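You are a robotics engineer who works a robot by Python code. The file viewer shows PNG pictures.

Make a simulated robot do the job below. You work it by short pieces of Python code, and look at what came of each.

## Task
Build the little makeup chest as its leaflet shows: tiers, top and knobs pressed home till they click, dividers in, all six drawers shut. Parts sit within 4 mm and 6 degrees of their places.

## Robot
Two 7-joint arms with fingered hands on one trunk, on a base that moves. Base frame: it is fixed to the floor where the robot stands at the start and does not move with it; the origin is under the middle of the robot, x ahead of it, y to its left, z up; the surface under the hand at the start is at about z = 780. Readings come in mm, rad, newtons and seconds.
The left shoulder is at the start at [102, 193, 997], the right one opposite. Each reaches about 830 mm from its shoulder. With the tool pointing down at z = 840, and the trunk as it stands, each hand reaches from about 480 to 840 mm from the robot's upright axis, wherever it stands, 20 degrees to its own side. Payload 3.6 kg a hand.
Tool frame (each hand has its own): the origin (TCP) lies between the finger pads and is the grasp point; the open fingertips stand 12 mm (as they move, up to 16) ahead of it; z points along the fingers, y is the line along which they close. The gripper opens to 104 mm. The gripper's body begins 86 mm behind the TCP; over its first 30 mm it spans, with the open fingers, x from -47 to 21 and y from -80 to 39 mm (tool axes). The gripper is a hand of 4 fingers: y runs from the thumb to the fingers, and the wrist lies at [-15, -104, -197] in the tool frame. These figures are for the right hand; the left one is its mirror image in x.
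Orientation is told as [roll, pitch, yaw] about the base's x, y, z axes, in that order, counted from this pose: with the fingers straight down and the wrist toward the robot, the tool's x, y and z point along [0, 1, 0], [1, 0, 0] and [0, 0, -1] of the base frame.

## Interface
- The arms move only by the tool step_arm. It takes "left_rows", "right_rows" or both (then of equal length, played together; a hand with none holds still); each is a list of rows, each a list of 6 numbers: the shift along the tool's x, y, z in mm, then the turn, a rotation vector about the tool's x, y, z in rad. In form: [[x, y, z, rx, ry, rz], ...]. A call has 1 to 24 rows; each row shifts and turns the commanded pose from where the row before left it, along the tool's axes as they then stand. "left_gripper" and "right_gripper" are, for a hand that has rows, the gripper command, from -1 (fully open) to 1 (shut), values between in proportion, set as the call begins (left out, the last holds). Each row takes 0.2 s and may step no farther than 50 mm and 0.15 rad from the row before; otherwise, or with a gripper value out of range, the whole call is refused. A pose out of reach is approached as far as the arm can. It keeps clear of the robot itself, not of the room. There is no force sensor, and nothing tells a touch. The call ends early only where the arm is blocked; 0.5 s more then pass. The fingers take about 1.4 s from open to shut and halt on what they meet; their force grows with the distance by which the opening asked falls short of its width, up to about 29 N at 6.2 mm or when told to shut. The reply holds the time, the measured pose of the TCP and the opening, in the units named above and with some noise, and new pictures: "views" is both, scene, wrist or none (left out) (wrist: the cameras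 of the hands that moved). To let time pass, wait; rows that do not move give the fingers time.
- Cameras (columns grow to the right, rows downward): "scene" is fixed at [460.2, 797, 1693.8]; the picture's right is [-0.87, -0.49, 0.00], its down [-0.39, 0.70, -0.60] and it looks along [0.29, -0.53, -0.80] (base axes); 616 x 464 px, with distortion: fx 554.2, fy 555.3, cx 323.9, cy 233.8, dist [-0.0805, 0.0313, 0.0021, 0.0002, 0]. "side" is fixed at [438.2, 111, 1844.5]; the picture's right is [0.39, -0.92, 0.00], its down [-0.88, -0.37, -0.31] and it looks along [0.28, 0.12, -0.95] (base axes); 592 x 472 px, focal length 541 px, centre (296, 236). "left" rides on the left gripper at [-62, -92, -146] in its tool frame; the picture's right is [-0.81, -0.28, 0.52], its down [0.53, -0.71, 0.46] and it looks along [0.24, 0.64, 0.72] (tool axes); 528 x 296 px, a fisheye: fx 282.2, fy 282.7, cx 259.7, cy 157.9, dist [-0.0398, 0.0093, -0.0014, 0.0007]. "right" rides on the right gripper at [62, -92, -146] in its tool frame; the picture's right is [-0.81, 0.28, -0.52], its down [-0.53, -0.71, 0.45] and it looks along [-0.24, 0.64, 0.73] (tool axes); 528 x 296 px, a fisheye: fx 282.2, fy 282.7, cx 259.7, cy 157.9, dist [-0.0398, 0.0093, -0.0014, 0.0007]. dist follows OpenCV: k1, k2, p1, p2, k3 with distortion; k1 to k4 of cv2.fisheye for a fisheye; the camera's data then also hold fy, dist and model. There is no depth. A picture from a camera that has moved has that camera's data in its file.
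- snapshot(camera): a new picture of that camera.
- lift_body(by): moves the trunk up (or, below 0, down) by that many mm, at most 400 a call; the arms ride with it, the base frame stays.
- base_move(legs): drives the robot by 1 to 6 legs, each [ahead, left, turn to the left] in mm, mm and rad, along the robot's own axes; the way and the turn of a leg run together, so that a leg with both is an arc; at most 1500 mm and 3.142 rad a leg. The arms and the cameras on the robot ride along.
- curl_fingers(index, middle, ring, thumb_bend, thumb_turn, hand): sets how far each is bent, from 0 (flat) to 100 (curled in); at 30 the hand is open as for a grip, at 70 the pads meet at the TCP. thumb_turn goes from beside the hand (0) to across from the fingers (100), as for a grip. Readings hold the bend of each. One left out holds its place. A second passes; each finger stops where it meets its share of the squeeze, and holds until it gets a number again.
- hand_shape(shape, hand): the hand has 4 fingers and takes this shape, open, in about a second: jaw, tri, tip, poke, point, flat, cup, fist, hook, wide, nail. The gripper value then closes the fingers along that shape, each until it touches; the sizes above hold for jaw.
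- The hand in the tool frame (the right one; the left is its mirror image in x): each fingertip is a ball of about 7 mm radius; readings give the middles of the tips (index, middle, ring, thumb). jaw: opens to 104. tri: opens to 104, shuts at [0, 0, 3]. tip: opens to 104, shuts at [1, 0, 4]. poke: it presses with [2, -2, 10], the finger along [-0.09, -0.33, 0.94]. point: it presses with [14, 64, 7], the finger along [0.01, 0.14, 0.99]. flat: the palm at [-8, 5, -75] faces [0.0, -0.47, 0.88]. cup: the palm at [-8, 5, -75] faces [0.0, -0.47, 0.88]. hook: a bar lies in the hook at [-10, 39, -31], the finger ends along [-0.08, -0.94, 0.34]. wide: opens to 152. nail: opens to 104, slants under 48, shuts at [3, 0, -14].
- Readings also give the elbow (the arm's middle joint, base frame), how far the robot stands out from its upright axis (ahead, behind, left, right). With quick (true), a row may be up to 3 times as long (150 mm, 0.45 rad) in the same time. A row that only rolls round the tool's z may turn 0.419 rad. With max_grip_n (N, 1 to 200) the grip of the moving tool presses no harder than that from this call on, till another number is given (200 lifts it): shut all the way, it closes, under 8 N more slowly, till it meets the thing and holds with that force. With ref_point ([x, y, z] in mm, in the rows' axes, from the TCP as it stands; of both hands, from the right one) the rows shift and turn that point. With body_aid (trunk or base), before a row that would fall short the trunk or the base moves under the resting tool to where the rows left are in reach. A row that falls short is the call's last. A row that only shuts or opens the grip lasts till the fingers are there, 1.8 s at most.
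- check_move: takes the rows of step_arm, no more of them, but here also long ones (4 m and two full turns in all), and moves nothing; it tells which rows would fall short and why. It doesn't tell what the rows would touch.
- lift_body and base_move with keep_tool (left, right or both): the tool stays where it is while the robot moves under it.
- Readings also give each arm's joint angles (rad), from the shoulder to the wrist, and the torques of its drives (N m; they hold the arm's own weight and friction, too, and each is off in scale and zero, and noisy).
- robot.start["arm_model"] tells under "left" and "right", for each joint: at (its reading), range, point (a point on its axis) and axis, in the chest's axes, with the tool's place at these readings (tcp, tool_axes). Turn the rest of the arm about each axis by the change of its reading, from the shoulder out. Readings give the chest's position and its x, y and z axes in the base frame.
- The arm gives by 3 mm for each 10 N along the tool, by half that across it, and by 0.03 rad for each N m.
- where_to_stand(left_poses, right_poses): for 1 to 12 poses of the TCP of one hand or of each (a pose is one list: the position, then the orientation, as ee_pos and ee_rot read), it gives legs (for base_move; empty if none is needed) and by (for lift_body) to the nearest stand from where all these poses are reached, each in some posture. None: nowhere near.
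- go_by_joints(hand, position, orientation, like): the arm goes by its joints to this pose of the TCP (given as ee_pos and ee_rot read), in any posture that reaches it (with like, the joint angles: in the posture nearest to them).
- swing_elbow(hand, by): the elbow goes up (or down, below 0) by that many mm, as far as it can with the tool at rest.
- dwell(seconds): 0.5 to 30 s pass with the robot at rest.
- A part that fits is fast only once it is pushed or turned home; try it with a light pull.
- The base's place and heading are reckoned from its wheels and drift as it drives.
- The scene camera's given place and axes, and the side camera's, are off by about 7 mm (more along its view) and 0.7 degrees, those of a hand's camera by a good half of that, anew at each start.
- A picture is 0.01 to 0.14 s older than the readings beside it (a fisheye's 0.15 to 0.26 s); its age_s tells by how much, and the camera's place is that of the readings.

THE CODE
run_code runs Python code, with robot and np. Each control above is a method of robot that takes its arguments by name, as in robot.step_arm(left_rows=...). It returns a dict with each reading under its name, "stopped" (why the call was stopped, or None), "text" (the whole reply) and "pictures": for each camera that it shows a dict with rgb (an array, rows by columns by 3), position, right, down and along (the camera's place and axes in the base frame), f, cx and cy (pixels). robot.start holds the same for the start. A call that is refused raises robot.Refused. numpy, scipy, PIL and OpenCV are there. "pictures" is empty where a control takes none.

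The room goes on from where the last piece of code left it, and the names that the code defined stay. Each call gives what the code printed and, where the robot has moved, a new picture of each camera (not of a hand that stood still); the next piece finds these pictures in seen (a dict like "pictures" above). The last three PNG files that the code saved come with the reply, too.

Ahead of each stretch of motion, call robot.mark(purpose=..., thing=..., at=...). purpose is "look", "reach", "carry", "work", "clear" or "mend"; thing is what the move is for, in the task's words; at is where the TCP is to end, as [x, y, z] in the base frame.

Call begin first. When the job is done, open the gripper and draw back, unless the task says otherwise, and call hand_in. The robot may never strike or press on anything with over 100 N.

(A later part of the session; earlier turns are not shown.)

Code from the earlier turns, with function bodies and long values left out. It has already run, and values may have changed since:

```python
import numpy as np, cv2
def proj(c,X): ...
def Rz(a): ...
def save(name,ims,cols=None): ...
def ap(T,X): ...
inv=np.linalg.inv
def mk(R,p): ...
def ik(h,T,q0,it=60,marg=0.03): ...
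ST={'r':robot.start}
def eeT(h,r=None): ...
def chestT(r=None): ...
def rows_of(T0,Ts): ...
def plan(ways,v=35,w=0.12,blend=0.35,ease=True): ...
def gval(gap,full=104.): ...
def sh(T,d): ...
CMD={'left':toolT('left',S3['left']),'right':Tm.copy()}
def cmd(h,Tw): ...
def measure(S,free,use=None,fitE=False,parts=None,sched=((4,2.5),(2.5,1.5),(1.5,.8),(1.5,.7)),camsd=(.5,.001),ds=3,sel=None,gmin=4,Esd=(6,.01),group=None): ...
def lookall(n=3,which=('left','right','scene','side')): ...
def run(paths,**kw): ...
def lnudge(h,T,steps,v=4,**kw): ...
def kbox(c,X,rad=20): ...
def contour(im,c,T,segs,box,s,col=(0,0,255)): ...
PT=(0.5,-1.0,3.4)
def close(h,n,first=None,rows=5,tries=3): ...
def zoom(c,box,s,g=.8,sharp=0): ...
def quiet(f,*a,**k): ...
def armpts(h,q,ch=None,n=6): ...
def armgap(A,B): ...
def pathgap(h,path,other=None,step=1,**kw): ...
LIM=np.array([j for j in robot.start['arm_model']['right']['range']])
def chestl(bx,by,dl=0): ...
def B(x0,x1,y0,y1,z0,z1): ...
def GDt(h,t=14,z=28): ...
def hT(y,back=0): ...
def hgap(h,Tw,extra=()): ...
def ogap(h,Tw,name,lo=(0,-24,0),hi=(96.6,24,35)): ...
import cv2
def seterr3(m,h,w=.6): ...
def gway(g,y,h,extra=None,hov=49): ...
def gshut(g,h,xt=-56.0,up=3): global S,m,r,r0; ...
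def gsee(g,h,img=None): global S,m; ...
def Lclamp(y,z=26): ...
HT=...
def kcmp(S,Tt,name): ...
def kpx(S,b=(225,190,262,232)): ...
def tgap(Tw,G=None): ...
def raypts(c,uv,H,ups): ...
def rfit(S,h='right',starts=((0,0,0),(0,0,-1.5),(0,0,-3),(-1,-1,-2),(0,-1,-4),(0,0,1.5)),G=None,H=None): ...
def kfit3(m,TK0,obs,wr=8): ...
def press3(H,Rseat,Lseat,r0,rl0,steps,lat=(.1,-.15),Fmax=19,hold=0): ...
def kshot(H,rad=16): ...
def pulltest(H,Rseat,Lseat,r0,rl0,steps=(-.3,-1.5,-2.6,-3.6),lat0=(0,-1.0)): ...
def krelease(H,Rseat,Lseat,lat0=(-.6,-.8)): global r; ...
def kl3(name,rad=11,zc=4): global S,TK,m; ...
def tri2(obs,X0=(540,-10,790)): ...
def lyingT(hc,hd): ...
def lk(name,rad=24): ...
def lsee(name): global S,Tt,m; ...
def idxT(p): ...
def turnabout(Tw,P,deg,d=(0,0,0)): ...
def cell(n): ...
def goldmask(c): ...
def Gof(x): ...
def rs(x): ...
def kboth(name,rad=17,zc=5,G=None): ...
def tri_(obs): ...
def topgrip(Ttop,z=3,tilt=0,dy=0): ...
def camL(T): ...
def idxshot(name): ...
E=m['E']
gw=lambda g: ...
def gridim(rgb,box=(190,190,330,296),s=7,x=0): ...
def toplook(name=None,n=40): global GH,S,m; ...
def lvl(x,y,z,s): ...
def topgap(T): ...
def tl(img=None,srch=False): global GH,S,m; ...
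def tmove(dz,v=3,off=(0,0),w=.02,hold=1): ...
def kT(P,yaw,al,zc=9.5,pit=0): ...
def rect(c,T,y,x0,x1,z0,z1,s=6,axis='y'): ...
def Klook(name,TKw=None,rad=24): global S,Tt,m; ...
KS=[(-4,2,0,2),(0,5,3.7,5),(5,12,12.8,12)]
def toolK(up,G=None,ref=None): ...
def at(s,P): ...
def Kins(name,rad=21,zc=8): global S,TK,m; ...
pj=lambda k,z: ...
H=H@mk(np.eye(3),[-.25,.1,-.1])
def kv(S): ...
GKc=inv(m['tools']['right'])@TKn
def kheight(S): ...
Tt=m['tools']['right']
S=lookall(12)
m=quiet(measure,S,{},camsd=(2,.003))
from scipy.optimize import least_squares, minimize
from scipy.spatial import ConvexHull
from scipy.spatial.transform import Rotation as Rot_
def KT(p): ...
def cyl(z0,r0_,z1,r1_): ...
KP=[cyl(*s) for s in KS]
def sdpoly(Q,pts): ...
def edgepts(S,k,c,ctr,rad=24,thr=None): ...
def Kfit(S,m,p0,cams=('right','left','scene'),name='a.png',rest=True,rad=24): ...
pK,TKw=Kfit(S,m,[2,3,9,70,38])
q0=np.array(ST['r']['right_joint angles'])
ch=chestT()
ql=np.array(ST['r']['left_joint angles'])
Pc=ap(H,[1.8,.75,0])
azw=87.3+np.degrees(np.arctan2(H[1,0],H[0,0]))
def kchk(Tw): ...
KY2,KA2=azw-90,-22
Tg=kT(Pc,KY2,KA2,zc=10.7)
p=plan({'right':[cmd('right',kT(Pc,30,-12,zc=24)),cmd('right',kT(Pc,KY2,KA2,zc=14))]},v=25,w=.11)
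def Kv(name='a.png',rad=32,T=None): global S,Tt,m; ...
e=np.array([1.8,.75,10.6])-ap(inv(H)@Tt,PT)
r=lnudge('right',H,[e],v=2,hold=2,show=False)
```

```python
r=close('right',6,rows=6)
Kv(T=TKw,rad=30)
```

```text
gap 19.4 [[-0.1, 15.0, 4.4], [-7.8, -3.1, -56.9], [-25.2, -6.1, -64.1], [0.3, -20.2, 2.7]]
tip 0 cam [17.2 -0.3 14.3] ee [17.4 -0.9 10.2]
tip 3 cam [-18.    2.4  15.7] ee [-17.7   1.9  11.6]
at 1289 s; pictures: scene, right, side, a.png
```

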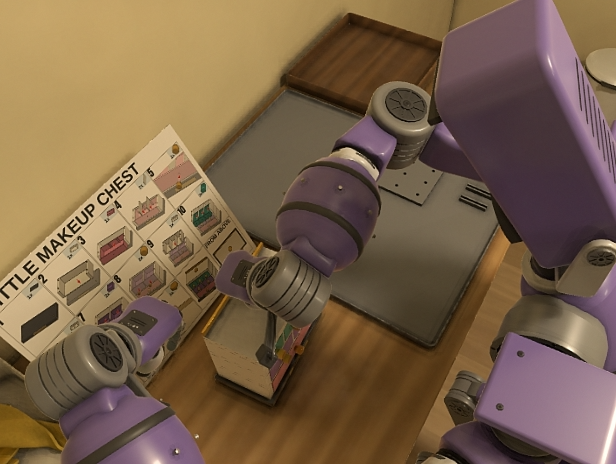

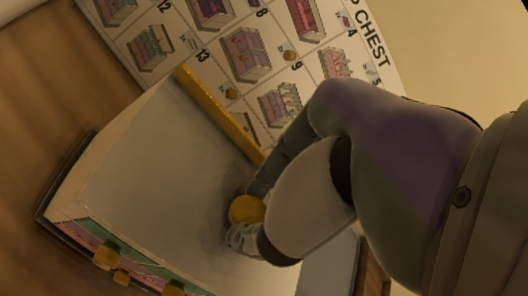

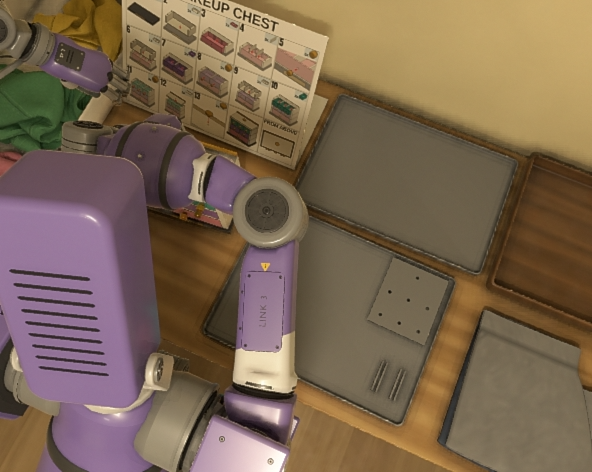

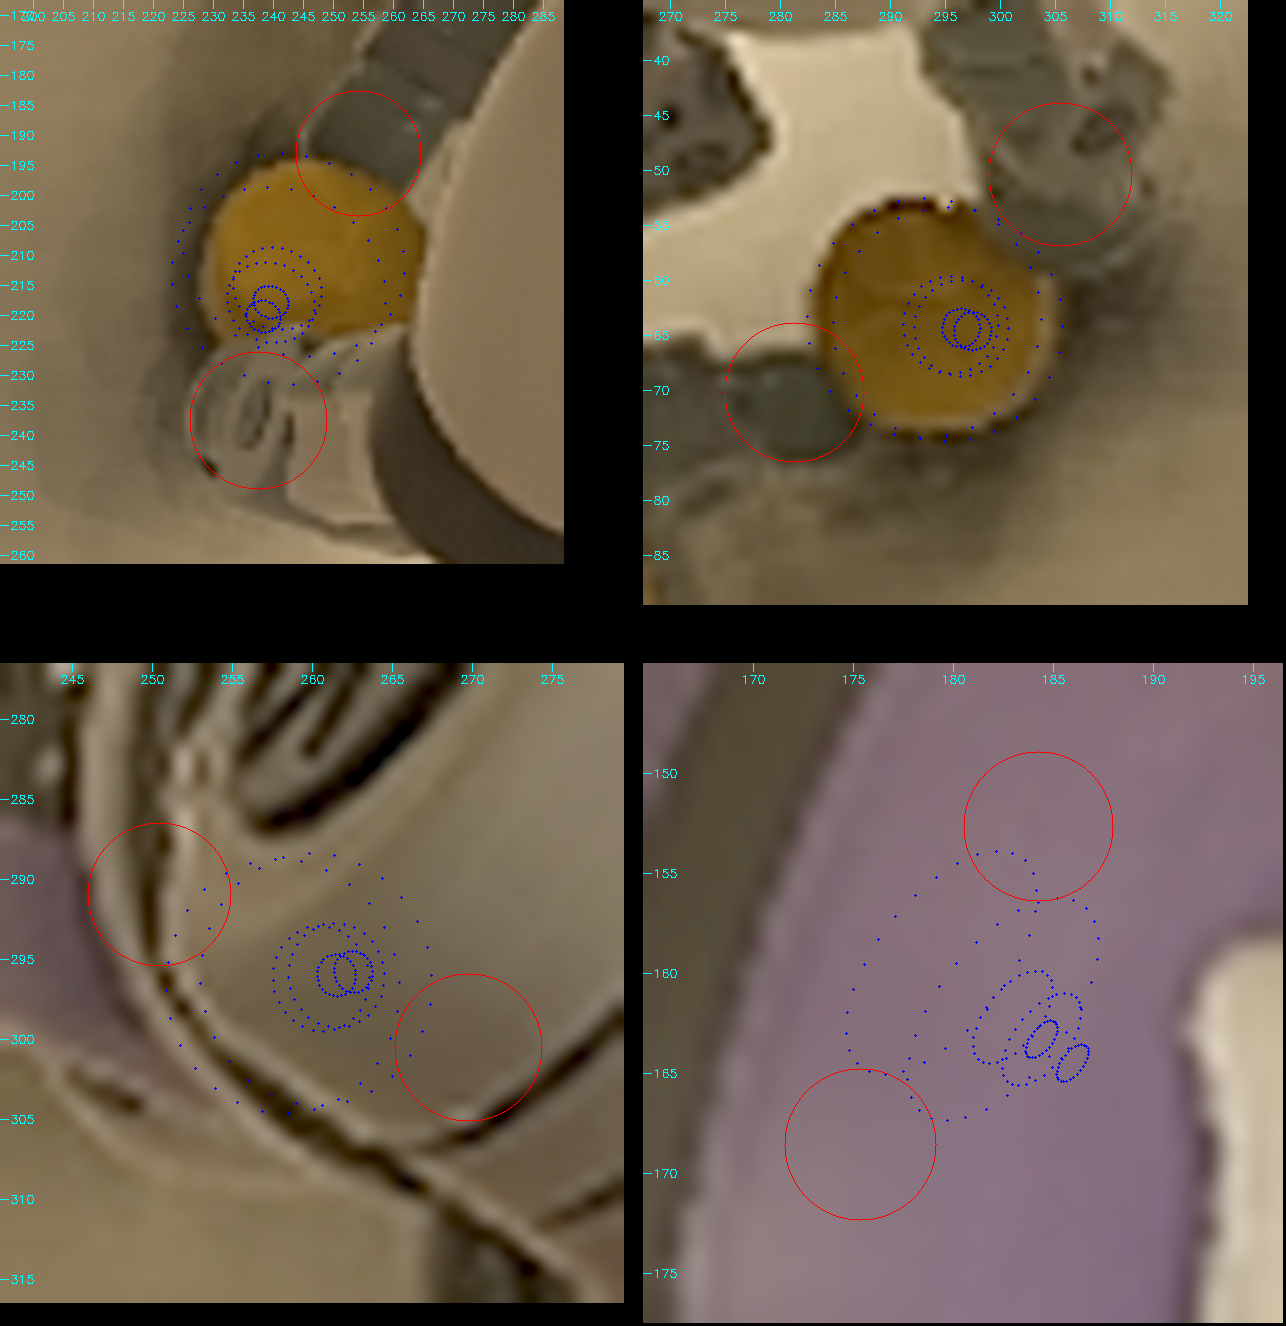

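```python
Ttp=E@eeT('right'); Ttp[:3,3]+=H[:3,:3]@np.array([.55,.35,.05])
print(ap(inv(H)@Ttp,PT).round(2))
G2=inv(Ttp)@KT([1.77,.75,10.7,87.3,39.]); print(G2.round(2),'head centre in tool',ap(G2,[0,0,8.9]).round(2))
Tc0=CMD['right'].copy(); ERRk=inv(E@Tc0)@Ttp; print(ERRk.round(3))
def toolK2(up,G,d=(0,0),ref=None):
    ref=kT(H[:3,3],KY2,17) if ref is None else ref; best=None
    for ro in np.arange(-180,180,.25):
        T=H@mk(Rz(np.radians(ro)),[d[0],d[1],up])@inv(G); e=np.trace(ref[:3,:3].T@T[:3,:3])
        if best is None or e>best[0]: best=(e,T)
    return best[1]
T1=toolK2(9.5,G2); print((inv(H)@T1).round(2))
off=Ttp[:3,3]-(E@Tc0)[:3,3]; print('off',off.round(2))
def cm(Tw,off): 
    T=Tw.copy(); T[:3,3]-=off; return inv(E)@T
robot.mark(purpose='carry',thing='big knob',at=toolK2(0,G2)[:3,3].round().tolist())
p=plan({'right':[sh(Tc0,[0,0,7]),cm(T1,off*.5)]},v=10,w=.08); print(len(p['right']))
for T in p['right']:
    Tw=E@T; Tw[:3,3]+=off*.5; L=inv(H)@Tw@G2; print([ap(L,X)[:,2].min().round(1) for X in KP],end=' ')
r=run(p,hold=2,show=False); print(r['right_finger_gap'],r['right_fingertips'])
S=lookall(10); m=quiet(measure,S,{},camsd=(1.5,.002)); Tt=m['tools']['right']
print('tip cam',ap(inv(H)@Tt@G2,[0,0,-4.]).round(2),'ee',ap(inv(H)@E@eeT('right')@G2,[0,0,-4.]).round(2),'axis',(inv(H)@Tt@G2)[:3,2].round(3))
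def Kshow(T,name='a.png',rad=24,zc=10,cams=('right','left','scene')):
    a=[];b_=[]
    for k in cams:
        c=m['cams'][k]; b=kbox(c,ap(H,[0,0,zc]),rad); s_=int(640/(b[2]-b[0])); im=zoom(S[k],b,s_,.7,.5); a.append(im.copy()); contour(im,c,T,KS,b,s_); contour(im,c,H,[(0,2.5,0,2.5)],b,s_,(0,255,0)); b_.append(im)
    save(name,a+b_,len(cams))
Kshow(Tt@G2)
```

```text
[ 2.05  1.23 10.95]
[[ 0.96 -0.    0.29 -2.48]
 [-0.   -1.   -0.   -1.23]
 [ 0.29  0.   -0.96 12.32]
 [ 0.    0.    0.    1.  ]] head centre in tool [ 0.14 -1.25  3.82]
[[ 1.   -0.    0.    0.01]
 [ 0.    1.   -0.    0.  ]
 [-0.    0.    1.    2.4 ]
 [ 0.    0.    0.    1.  ]]
[[ 0.05  1.    0.01  1.2 ]
 [ 0.95 -0.05  0.29 -1.31]
 [ 0.29 -0.   -0.96 22.  ]
 [ 0.    0.    0.    1.  ]]
off [ 0.03 -0.89 -2.22]
11
[np.float64(5.6), np.float64(6.8), np.float64(6.3)] [np.float64(7.1), np.float64(8.6), np.float64(8.5)] [np.float64(6.6), np.float64(8.4), np.float64(9.0)] [np.float64(6.1), np.float64(8.3), np.float64(9.5)] [np.float64(5.8), np.float64(8.3), np.float64(10.1)] [np.float64(5.5), np.float64(8.3), np.float64(10.8)] [np.float64(5.4), np.float64(8.5), np.float64(11.5)] [np.float64(5.3), np.float64(8.7), np.float64(12.3)] [np.float64(5.3), np.float64(9.0), np.float64(13.2)] [np.float64(5.4), np.float64(9.3), np.float64(14.1)] [np.float64(5.5), np.float64(9.5), np.float64(14.5)] 19.4 [[-0.1, 15.0, 4.4], [-7.3, -2.0, -59.1], [-25.0, -3.4, -65.7], [0.3, -20.2, 2.7]]
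tip cam [ 0.15 -0.6   3.39] ee [-0.5  -1.32  4.34] axis [0.01 0.01 1.  ]
at 1292 s; pictures: scene, right, side, a.png
```

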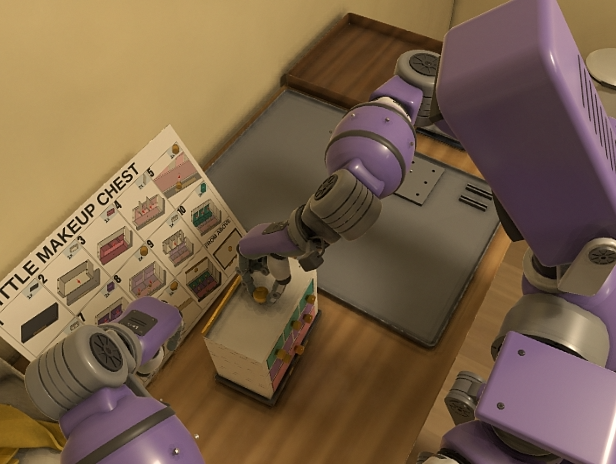

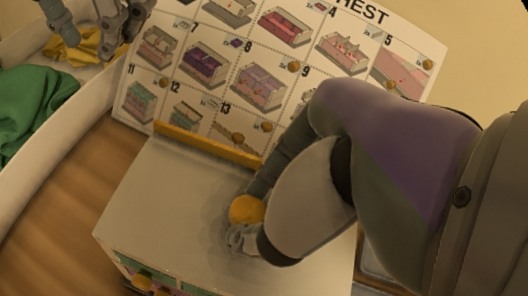

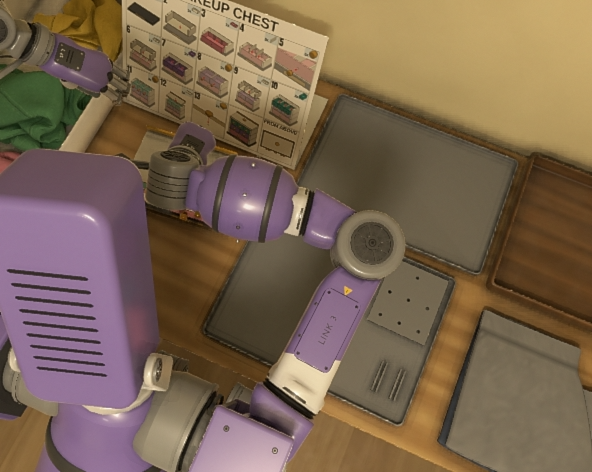

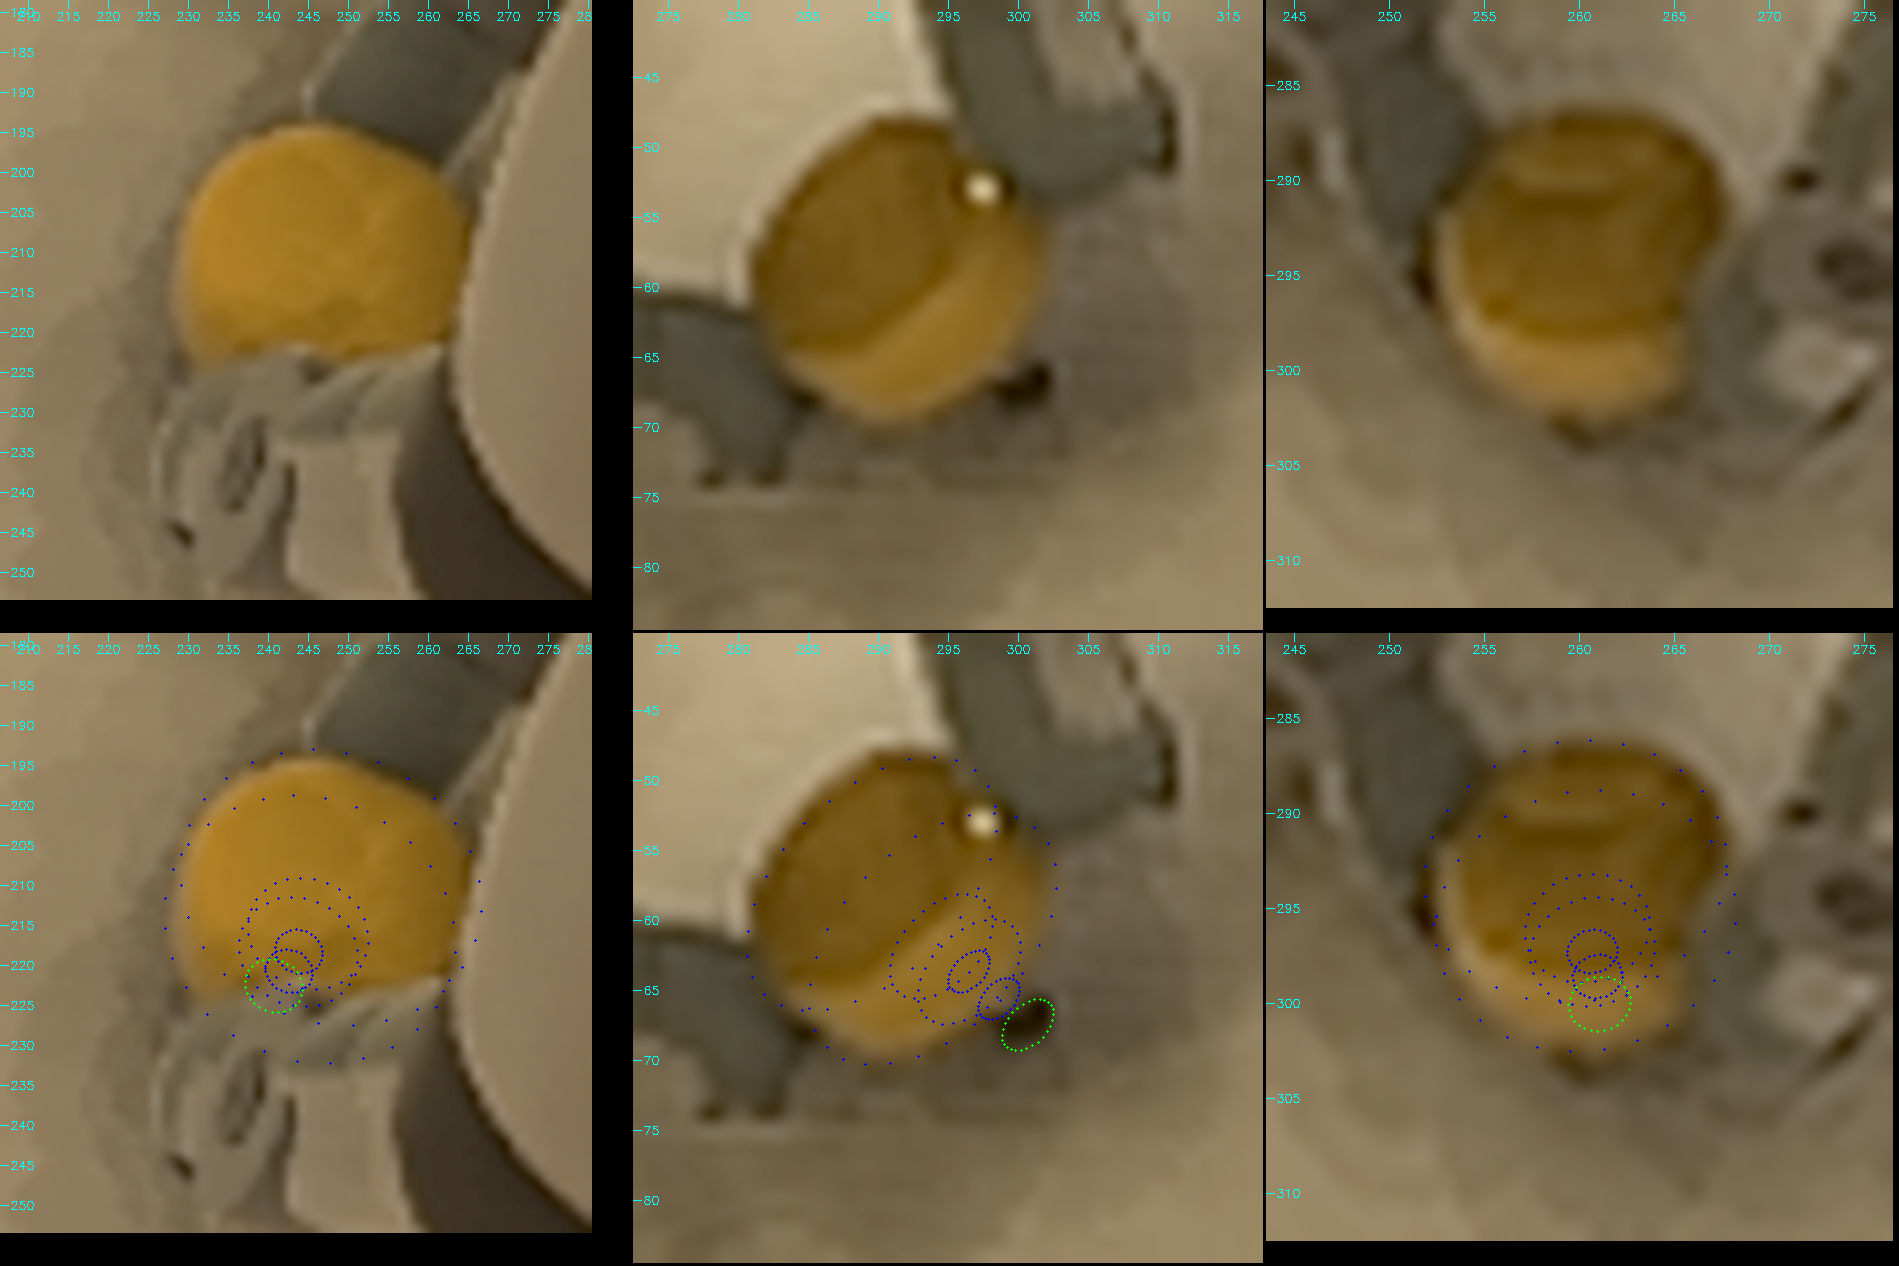

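```python
def Kst(n=10,name='a.png',rad=20,zc=8):
    global S,m,Tt
    S=lookall(n); m=quiet(measure,S,{},camsd=(1.5,.002)); Tt=m['tools']['right']
    t=ap(inv(H)@Tt@G2,[0,0,-4.])
    print('tip cam',t.round(2),'ee',ap(inv(H)@E@eeT('right')@G2,[0,0,-4.]).round(2),'axis',(inv(H)@Tt@G2)[:3,2].round(3),'gap',ST['r']['right_finger_gap'],ST['r']['right_fingertips'][0],ST['r']['right_fingertips'][3])
    Kshow(Tt@G2,name,rad,zc); return t
r=lnudge('right',H,[(-.1,.55,-2.0)],v=2,hold=2,show=False)
t=Kst()
```

```text
tip cam [-0.62  0.47  2.22] ee [-1.29 -1.15  1.84] axis [0.01 0.01 1.  ] gap 19.4 [-0.1, 15.0, 4.4] [0.3, -20.2, 2.7]
at 1292 s; pictures: scene, side, a.png
```

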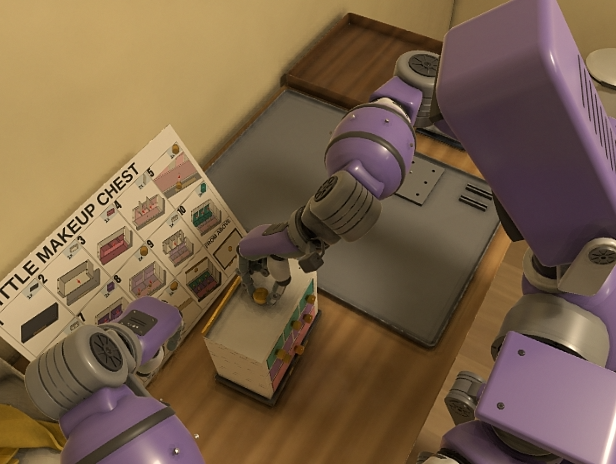

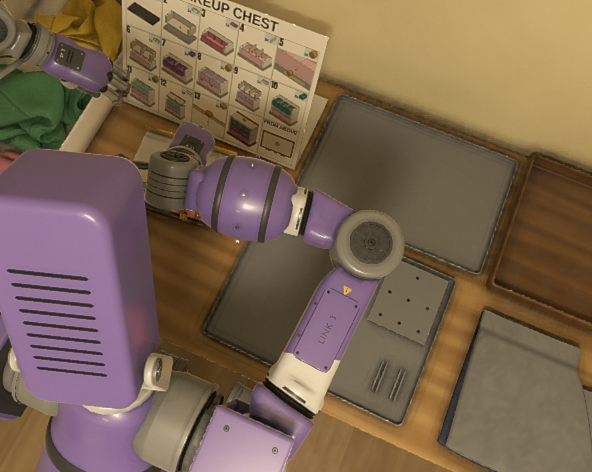

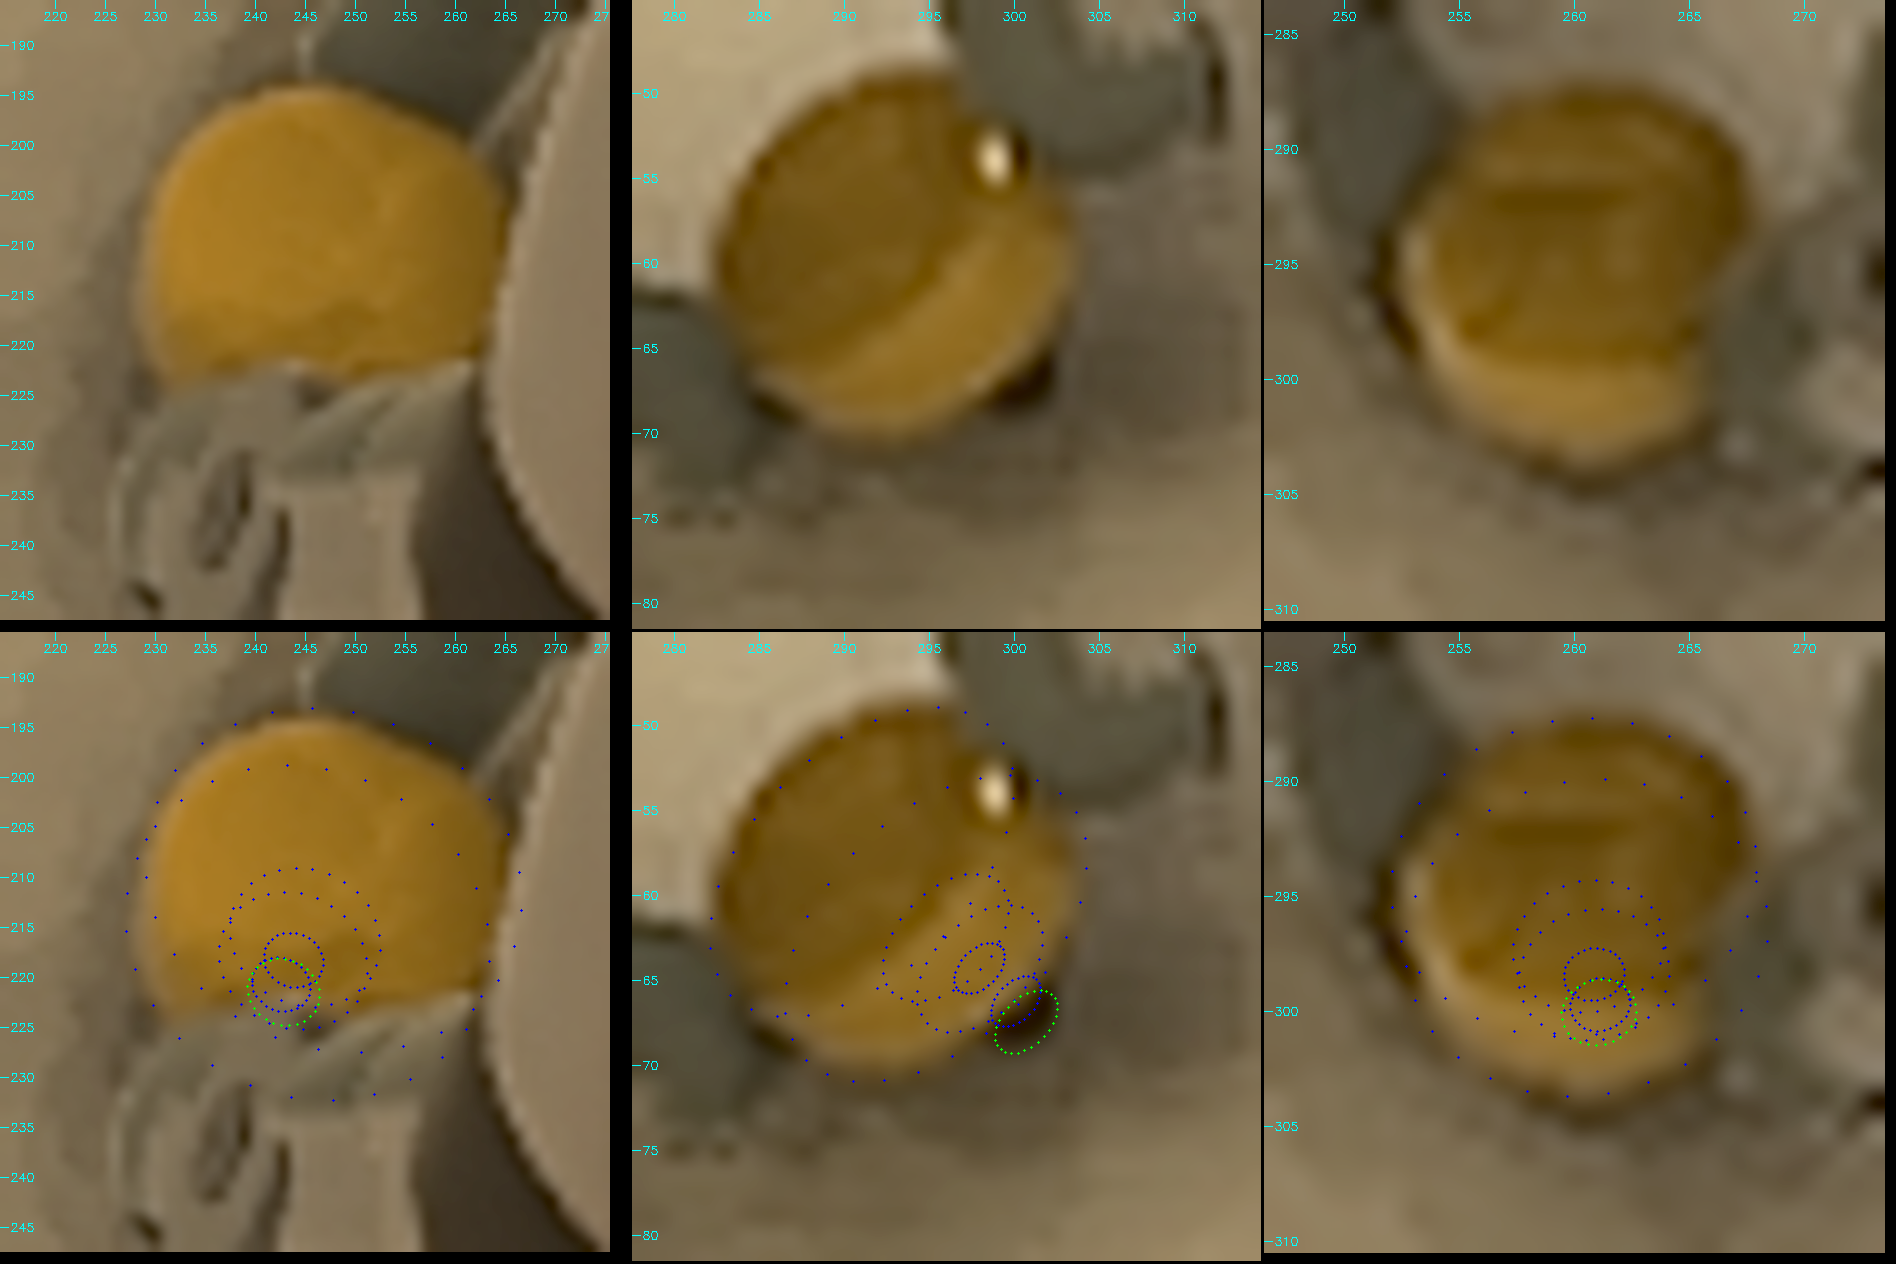

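```python
def Kfit2(S,m,T0,cams=('right','left','scene'),sdang=1.5,draw=None):
    L0=inv(H)@T0; ctr=ap(T0,[0,0,8.9]); Tt=m['tools']['right']; r=ST['r']; ob={}
    tips=[np.array(r['right_fingertips'][i]) for i in (0,3)]
    for k in cams:
        c=m['cams'][k]; P,b,_=edgepts(S,k,c,ctr,20); d=sdpoly(proj(c,ap(T0,KP[2])),P); ok=np.abs(d)<1.6
        sc=(b[2]-b[0])/40
        for tp in tips:
            for dz in (0,-6,-12,-18):
                u=proj(c,ap(Tt,tp+[0,np.sign(tp[1])*.3*-dz,dz])[None])[0]; ok&=np.linalg.norm(P-u,axis=1)>8.5*sc
        if k=='right': ok&=(P[:,0]<262)&(P[:,1]<221)
        ob[k]=(P[ok],b)
    def TT(p): return H@mk(Rot_.from_rotvec(np.radians([p[3],p[4],0])).as_matrix()@L0[:3,:3],ap(L0,[0,0,8.9])+p[:3])@mk(np.eye(3),[0,0,-8.9])
    def res(p):
        T=TT(p); o=[(sdpoly(proj(m['cams'][k],ap(T,KP[2])),ob[k][0])-p[5])/.35 for k in cams]
        return np.concatenate(o+[p[3:5]/sdang,[(p[5]+.07)/.1],p[:3]/1.5])
    s=least_squares(res,np.zeros(6),loss='soft_l1'); T=TT(s.x)
    if draw:
        ims=[]
        for k in cams:
            c=m['cams'][k]; b=ob[k][1]; s_=int(640/(b[2]-b[0])); im=zoom(S[k],b,s_,.7,.5); contour(im,c,T,KS,b,s_); contour(im,c,H,[(0,2.5,0,2.5)],b,s_,(0,255,0))
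            for u in ob[k][0]: cv2.circle(im,tuple(((u-b[:2]+.5)*s_).astype(int).tolist()),1,(255,0,0),-1)
            ims.append(im)
        save(draw,ims,3)
    return T,s.x
for i in range(4):
    S=lookall(8); m=quiet(measure,S,{},camsd=(1.5,.002)); Tt=m['tools']['right']
    T,x=Kfit2(S,m,Tt@G2,draw='a.png' if i==3 else None)
    print('tool',ap(inv(H)@Tt@G2,[0,0,-4.]).round(2),'sil tip',ap(inv(H)@T,[0,0,-4.]).round(2),'head',ap(inv(H)@T,[0,0,8.9]).round(2),x.round(2))
```

```text
tool [-0.62  0.47  2.21] sil tip [-0.82 -1.47  1.77] head [-0.05 -0.03 14.56] [ 0.5  -0.56 -0.55 -6.13  3.1   0.24]
tool [-0.61  0.48  2.19] sil tip [-0.79 -1.44  1.77] head [-0.05 -0.03 14.57] [ 0.49 -0.57 -0.53 -6.    2.97  0.25]
tool [-0.61  0.47  2.19] sil tip [-0.77 -1.51  1.74] head [-0.04 -0.05 14.54] [ 0.5  -0.58 -0.55 -6.24  2.92  0.24]
tool [-0.62  0.47  2.2 ] sil tip [-0.71 -1.46  1.73] head [ 0.   -0.05 14.54] [ 0.55 -0.58 -0.57 -6.01  2.85  0.24]
at 1292 s; pictures: a.png
```

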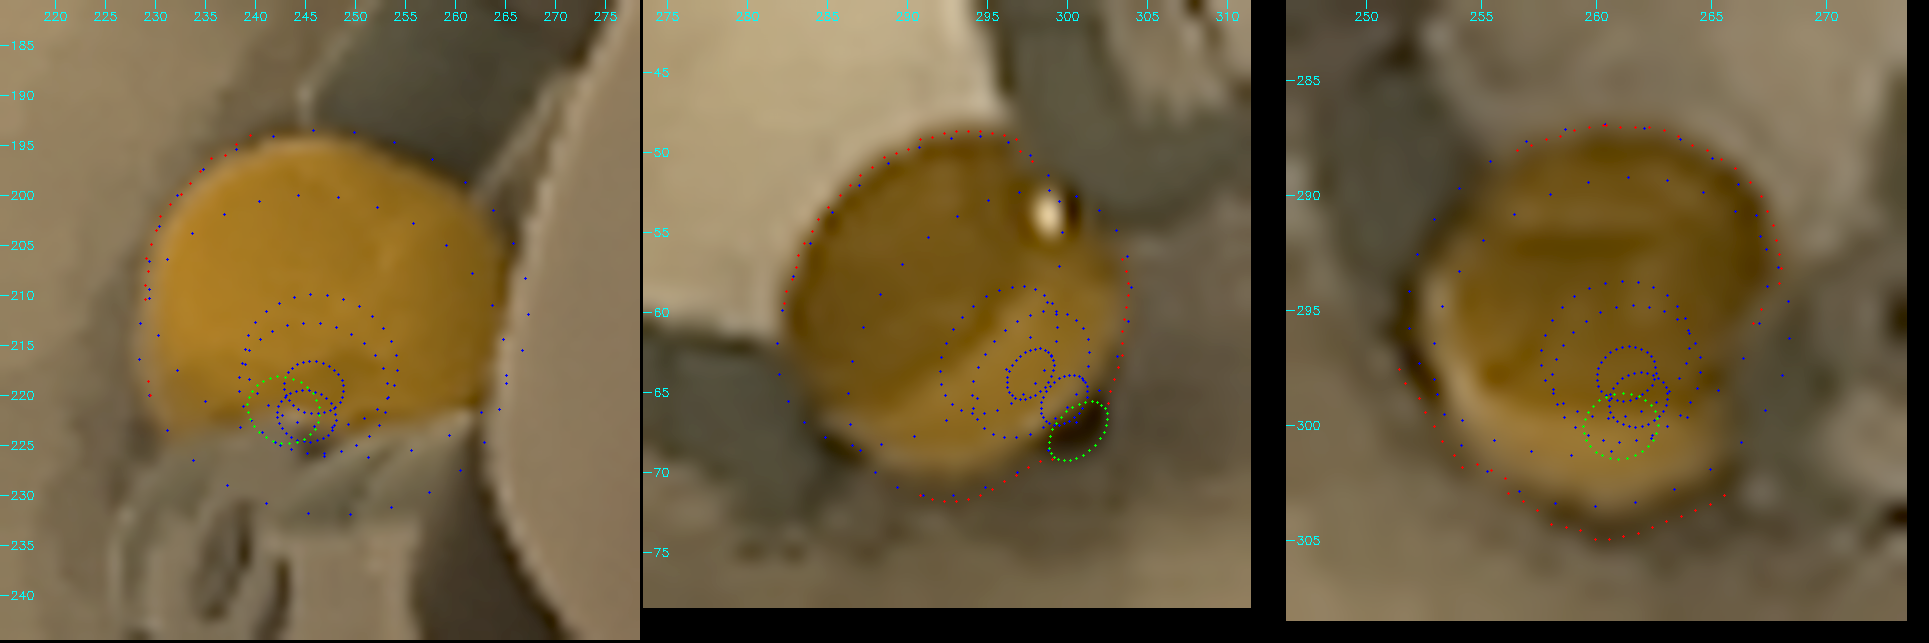

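```python
from scipy.ndimage import map_coordinates
def Kedges(S,k,c,T,Tt):
    im=S[k]['frgb'].astype(np.float32); g=cv2.GaussianBlur(im[...,0]-im[...,2],(0,0),.6)
    Q=proj(c,ap(T,KP[2])); h=ConvexHull(Q); V=Q[h.vertices]; V=np.r_[V,V[:1]]; s=np.r_[0,np.cumsum(np.linalg.norm(np.diff(V,axis=0),axis=1))]
    ss=np.linspace(0,s[-1],70,endpoint=False); P=np.c_[np.interp(ss,s,V[:,0]),np.interp(ss,s,V[:,1])]
    N=h.equations[(P@h.equations[:,:2].T+h.equations[:,2]).argmax(1),:2]; b=kbox(c,ap(T,[0,0,8.9]),20); sc=(b[2]-b[0])/40; ok=np.ones(len(P),bool); r=ST['r']
    for tp in [np.array(r['right_fingertips'][i]) for i in (0,3)]:
        for dz in (0,-6,-12,-18):
            u=proj(c,ap(Tt,tp+[0,np.sign(tp[1])*.3*-dz,dz])[None])[0]; ok&=np.linalg.norm(P-u,axis=1)>7.5*sc
    if k=='right': ok=(P[:,0]<258)&(P[:,1]<221)
    d=np.arange(-2.5,2.51,.1); out=[]
    for p_,n_ in zip(P[ok],N[ok]):
        U=p_+d[:,None]*n_; v=map_coordinates(g,[U[:,1],U[:,0]],order=3); gr=-np.gradient(v); w=np.maximum(gr-.6*gr.max(),0); out.append(p_+n_*(w@d/w.sum()))
    return np.array(out),b
def Kfit2(S,m,T0,cams=('right','left','scene'),sdang=1.5,draw=None):
    L0=inv(H)@T0; Tt=m['tools']['right']; ob={k:Kedges(S,k,m['cams'][k],T0,Tt) for k in cams}
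    def TT(p): return H@mk(Rot_.from_rotvec(np.radians([p[3],p[4],0])).as_matrix()@L0[:3,:3],ap(L0,[0,0,8.9])+p[:3])@mk(np.eye(3),[0,0,-8.9])
    def res(p):
        T=TT(p); o=[(sdpoly(proj(m['cams'][k],ap(T,KP[2])),ob[k][0])-p[5+i])/.4 for i,k in enumerate(cams)]
        return np.concatenate(o+[p[3:5]/sdang,(p[5:]+.2)/.25,p[:3]/1.5])
    s=least_squares(res,np.zeros(5+len(cams)),loss='soft_l1'); T=TT(s.x)
    if draw:
        ims=[]
        for k in cams:
            c=m['cams'][k]; b=ob[k][1]; s_=int(640/(b[2]-b[0])); im=zoom(S[k],b,s_,.7,.5); contour(im,c,T,KS,b,s_); contour(im,c,H,[(0,2.5,0,2.5)],b,s_,(0,255,0))
            for u in ob[k][0]: cv2.circle(im,tuple(((u-b[:2]+.5)*s_).astype(int).tolist()),2,(255,0,0),-1)
            ims.append(im)
        save(draw,ims,3)
    return T,s.x
for sa in (.3,1.5,5):
    T,x=Kfit2(S,m,Tt@G2,sdang=sa,draw='a.png' if sa==1.5 else None)
    print('tool',ap(inv(H)@Tt@G2,[0,0,-4.]).round(2),'sil tip',ap(inv(H)@T,[0,0,-4.]).round(2),'head',ap(inv(H)@T,[0,0,8.9]).round(2),x.round(2))
```

```text
tool [-0.62  0.47  2.2 ] sil tip [-0.95 -0.08  2.74] head [-0.87  0.23 15.64] [-0.32 -0.3   0.54 -1.12  0.07 -1.03 -0.38 -0.51]
tool [-0.62  0.47  2.2 ] sil tip [-1.17 -1.25  2.71] head [-0.83  0.13 15.53] [-0.28 -0.4   0.43 -5.88  1.2  -0.83 -0.72 -0.52]
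tool [-0.62  0.47  2.2 ] sil tip [-1.4  -1.52  2.69] head [-0.78  0.08 15.48] [-0.24 -0.45  0.38 -6.85  2.45 -0.73 -0.77 -0.51]
at 1292 s; pictures: a.png
```

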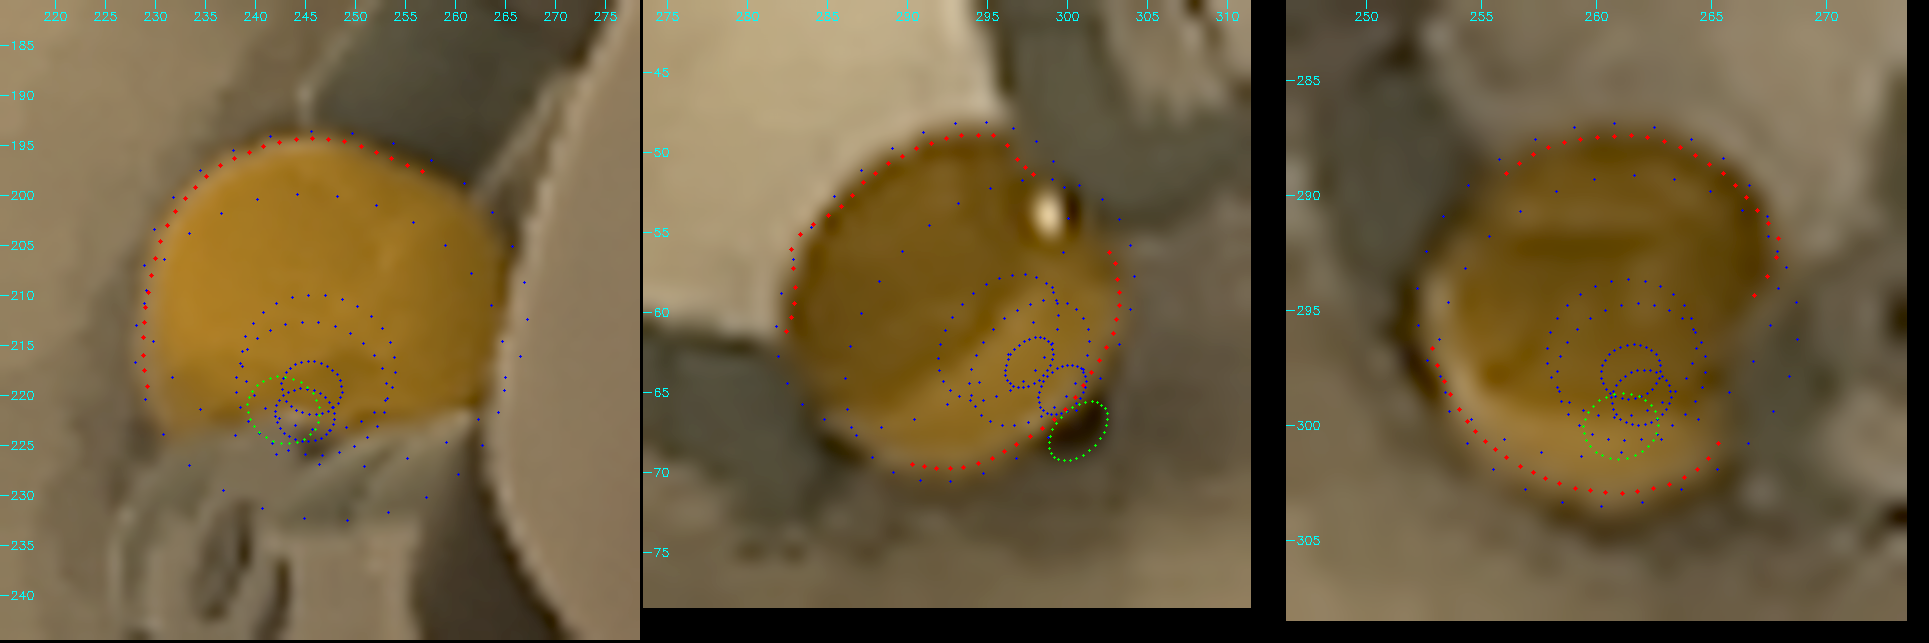

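```python
c=m['cams']['left']; print({k:np.round(v,2) if isinstance(v,np.ndarray) and v.size<20 else None for k,v in c.items()})
P=ap(inv(H),np.array(c['position'])); print(P, np.degrees(np.arctan2(P[2],np.hypot(P[0],P[1]))))
print((E@CMD['left']).round(2))
p=plan({'left':[sh(CMD['left'],[0,0,-55])]},v=25); pathgap('left',p['left'])
```

```text
{'position': array([ 695.68,  706.25, 1138.74]), 'right': array([-0.73,  0.16, -0.67]), 'down': array([ 0.48,  0.81, -0.34]), 'along': array([ 0.49, -0.57, -0.66]), 'f': None, 'cx': None, 'cy': None, 'fy': None, 'dist': array([-0.04,  0.01, -0.  ,  0.  ]), 'model': None, 'age_s': None, 'rgb': None, 'frgb': None, 'mask': None}
[-45.02 246.66 194.08] 37.740464029506384
[[   0.97    0.17    0.2   804.8 ]
 [   0.16   -0.99    0.04  627.62]
 [   0.2    -0.01   -0.98 1009.13]
 [   0.      0.      0.      1.  ]]
0 [805.0, 628.0, 999.0] chest (106, 20) arm (107, 16, 16) table 198 q [2.0, 1.2, -1.1, 1.6, 2.0, -1.4, -1.0]
1 [805.0, 628.0, 981.0] chest (91, 20) arm (104, 16, 16) table 180 q [2.0, 1.2, -1.1, 1.7, 2.0, -1.4, -1.0]
2 [805.0, 628.0, 962.0] chest (76, 19) arm (101, 16, 19) table 161 q [2.0, 1.2, -1.1, 1.7, 2.0, -1.3, -1.1]
3 [805.0, 628.0, 954.0] chest (69, 19) arm (99, 16, 19) table 153 q [1.9, 1.3, -1.1, 1.7, 2.0, -1.3, -1.1]
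at 1292 s; pictures: none, as the robot has not moved
```

```python
S=lookall(16); m=quiet(measure,S,{},camsd=(1.5,.002)); Tt=m['tools']['right']; T0=Tt@G2; L0=inv(H)@T0
cams=('right','left','scene'); ob={k:Kedges(S,k,m['cams'][k],T0,Tt) for k in cams}
def TT(p): return H@mk(Rot_.from_rotvec(np.radians([p[3],p[4],0])).as_matrix()@L0[:3,:3],ap(L0,[0,0,8.9])+p[:3])@mk(np.eye(3),[0,0,-8.9])
for rx in (-9,-6,-3,0,3):
    def res(p):
        T=TT(np.r_[p[:3],rx,p[3]]); X=cyl(8.9-p[5]/2,p[4],8.9+p[5]/2,p[4])
        o=[sdpoly(proj(m['cams'][k],ap(T,X))+p[6+2*i:8+2*i],ob[k][0])/.3 for i,k in enumerate(cams)]
        return np.concatenate(o+[[p[3]/2,(p[5]-7.8)/.6],p[6:]/.2,p[:3]/1.5])
    s=least_squares(res,np.r_[0,0,0,0,11.6,7.8,np.zeros(6)],loss='soft_l1'); T=TT(np.r_[s.x[:3],rx,s.x[3]])
    print(rx,round(s.cost,1),s.x.round(2),'tip',ap(inv(H)@T,[0,0,-4.]).round(2))
c=m['cams']['left']; b=(278,44,310,76)
im=S['left']['frgb'].astype(float); a=zoom(S['left'],b,24,.7,0)
g=(im[...,0]-im[...,2])[b[1]:b[3],b[0]:b[2]]; g=cv2.resize(np.clip((g-10)*2.6,0,255).astype(np.uint8),None,fx=24,fy=24,interpolation=cv2.INTER_CUBIC); g=np.dstack([g]*3).copy()
a2=a.copy(); contour(a2,c,T0,KS,b,24)
save('a.png',[a,a2,g],3)
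```

```text
-9 36.7 [-0.3   0.01  0.75 -0.08 11.16  6.92 -0.11  0.01 -0.09  0.05  0.15 -0.13] tip [-0.9  -1.54  3.12]
-6 30.6 [-0.37  0.01  0.67  0.18 11.06  7.7  -0.12  0.05 -0.17  0.05  0.11 -0.17] tip [-1.02 -0.87  2.96]
-3 31.5 [-0.43  0.08  0.62  0.15 10.94  8.46 -0.12  0.07 -0.26  0.04  0.09 -0.23] tip [-1.08 -0.13  2.85]
0 40.4 [-0.49  0.18  0.62  0.22 10.77  9.29 -0.12  0.08 -0.32  0.02  0.1  -0.3 ] tip [-1.16  0.65  2.82]
3 55.0 [-0.56  0.33  0.66 -0.14 10.55 10.2  -0.12  0.08 -0.39  0.01  0.11 -0.39] tip [-1.14  1.47  2.88]
at 1292 s; pictures: none, as the robot has not moved
```

```python
KS[2]=(5,11.05,12.8,11.05) if isinstance(KS,list) else None
KP=[cyl(*s) for s in KS]
Tk=TT(np.r_[-.4,.05,.65,-4.5,.15]); G2=inv(Tt)@Tk; print('tip now',ap(inv(H)@Tk,[0,0,-4.]).round(2),'head',ap(inv(H)@Tk,[0,0,8.9]).round(2))
T2=toolK2(5.4,G2,ref=Tt); D=T2@inv(Tt); Tc=inv(E)@D@E@CMD['right']
print('tcp shift',(T2[:3,3]-Tt[:3,3]).round(2),(inv(H)@T2).round(2))
r=run(plan({'right':[Tc]},v=2,w=.03,ease=False),hold=2,show=False)
def Kest(n=12,draw='k1.png'):
    global S,m,Tt
    S=lookall(n); m=quiet(measure,S,{},camsd=(1.5,.002)); Tt=m['tools']['right']; T0=Tt@G2; L0=inv(H)@T0; r=ST['r']
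    cams=('right','left','scene'); ob={k:Kedges(S,k,m['cams'][k],T0,Tt) for k in cams}
    def TT(p): return H@mk(Rot_.from_rotvec(np.radians([p[3],p[4],0])).as_matrix()@L0[:3,:3],ap(L0,[0,0,8.9])+p[:3])@mk(np.eye(3),[0,0,-8.9])
    def res(p):
        T=TT(p); o=[sdpoly(proj(m['cams'][k],ap(T,KP[2]))+p[5+2*i:7+2*i],ob[k][0])/.3 for i,k in enumerate(cams)]
        return np.concatenate(o+[p[3:5]/2,p[5:]/.2,p[:3]/1.5])
    s=least_squares(res,np.zeros(11),loss='soft_l1'); T=TT(s.x); L=inv(H)@T
    print('tool tip',ap(L0,[0,0,-4.]).round(2),'ee',ap(inv(H)@E@eeT('right')@G2,[0,0,-4.]).round(2),'| sil tip',ap(L,[0,0,-4.]).round(2),'head',ap(L,[0,0,8.9]).round(2),'axis',L[:3,2].round(3),'cost',round(s.cost,1),'gap',r['right_finger_gap'],r['right_fingertips'][0],r['right_fingertips'][3])
    if draw: Kshow(T,draw,18,8)
    return T
Tk=Kest()
```

```text
tip now [-1.05 -0.49  2.9 ] head [-0.95  0.58 15.76]
tcp shift [ 0.99 -0.74 -1.57] [[ 0.04  1.    0.01  1.6 ]
 [ 0.93 -0.05  0.37 -1.58]
 [ 0.37 -0.   -0.93 17.15]
 [ 0.    0.    0.    1.  ]]
tool tip [-0.53  0.26  1.37] ee [-1.62 -0.36  2.8 ] | sil tip [-0.95 -0.13  1.96] head [-0.78  0.09 14.85] axis [0.01 0.02 1.  ] cost 43.4 gap 19.4 [-0.1, 15.0, 4.4] [0.3, -20.2, 2.7]
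at 1294 s; pictures: scene, right, side, k1.png
```

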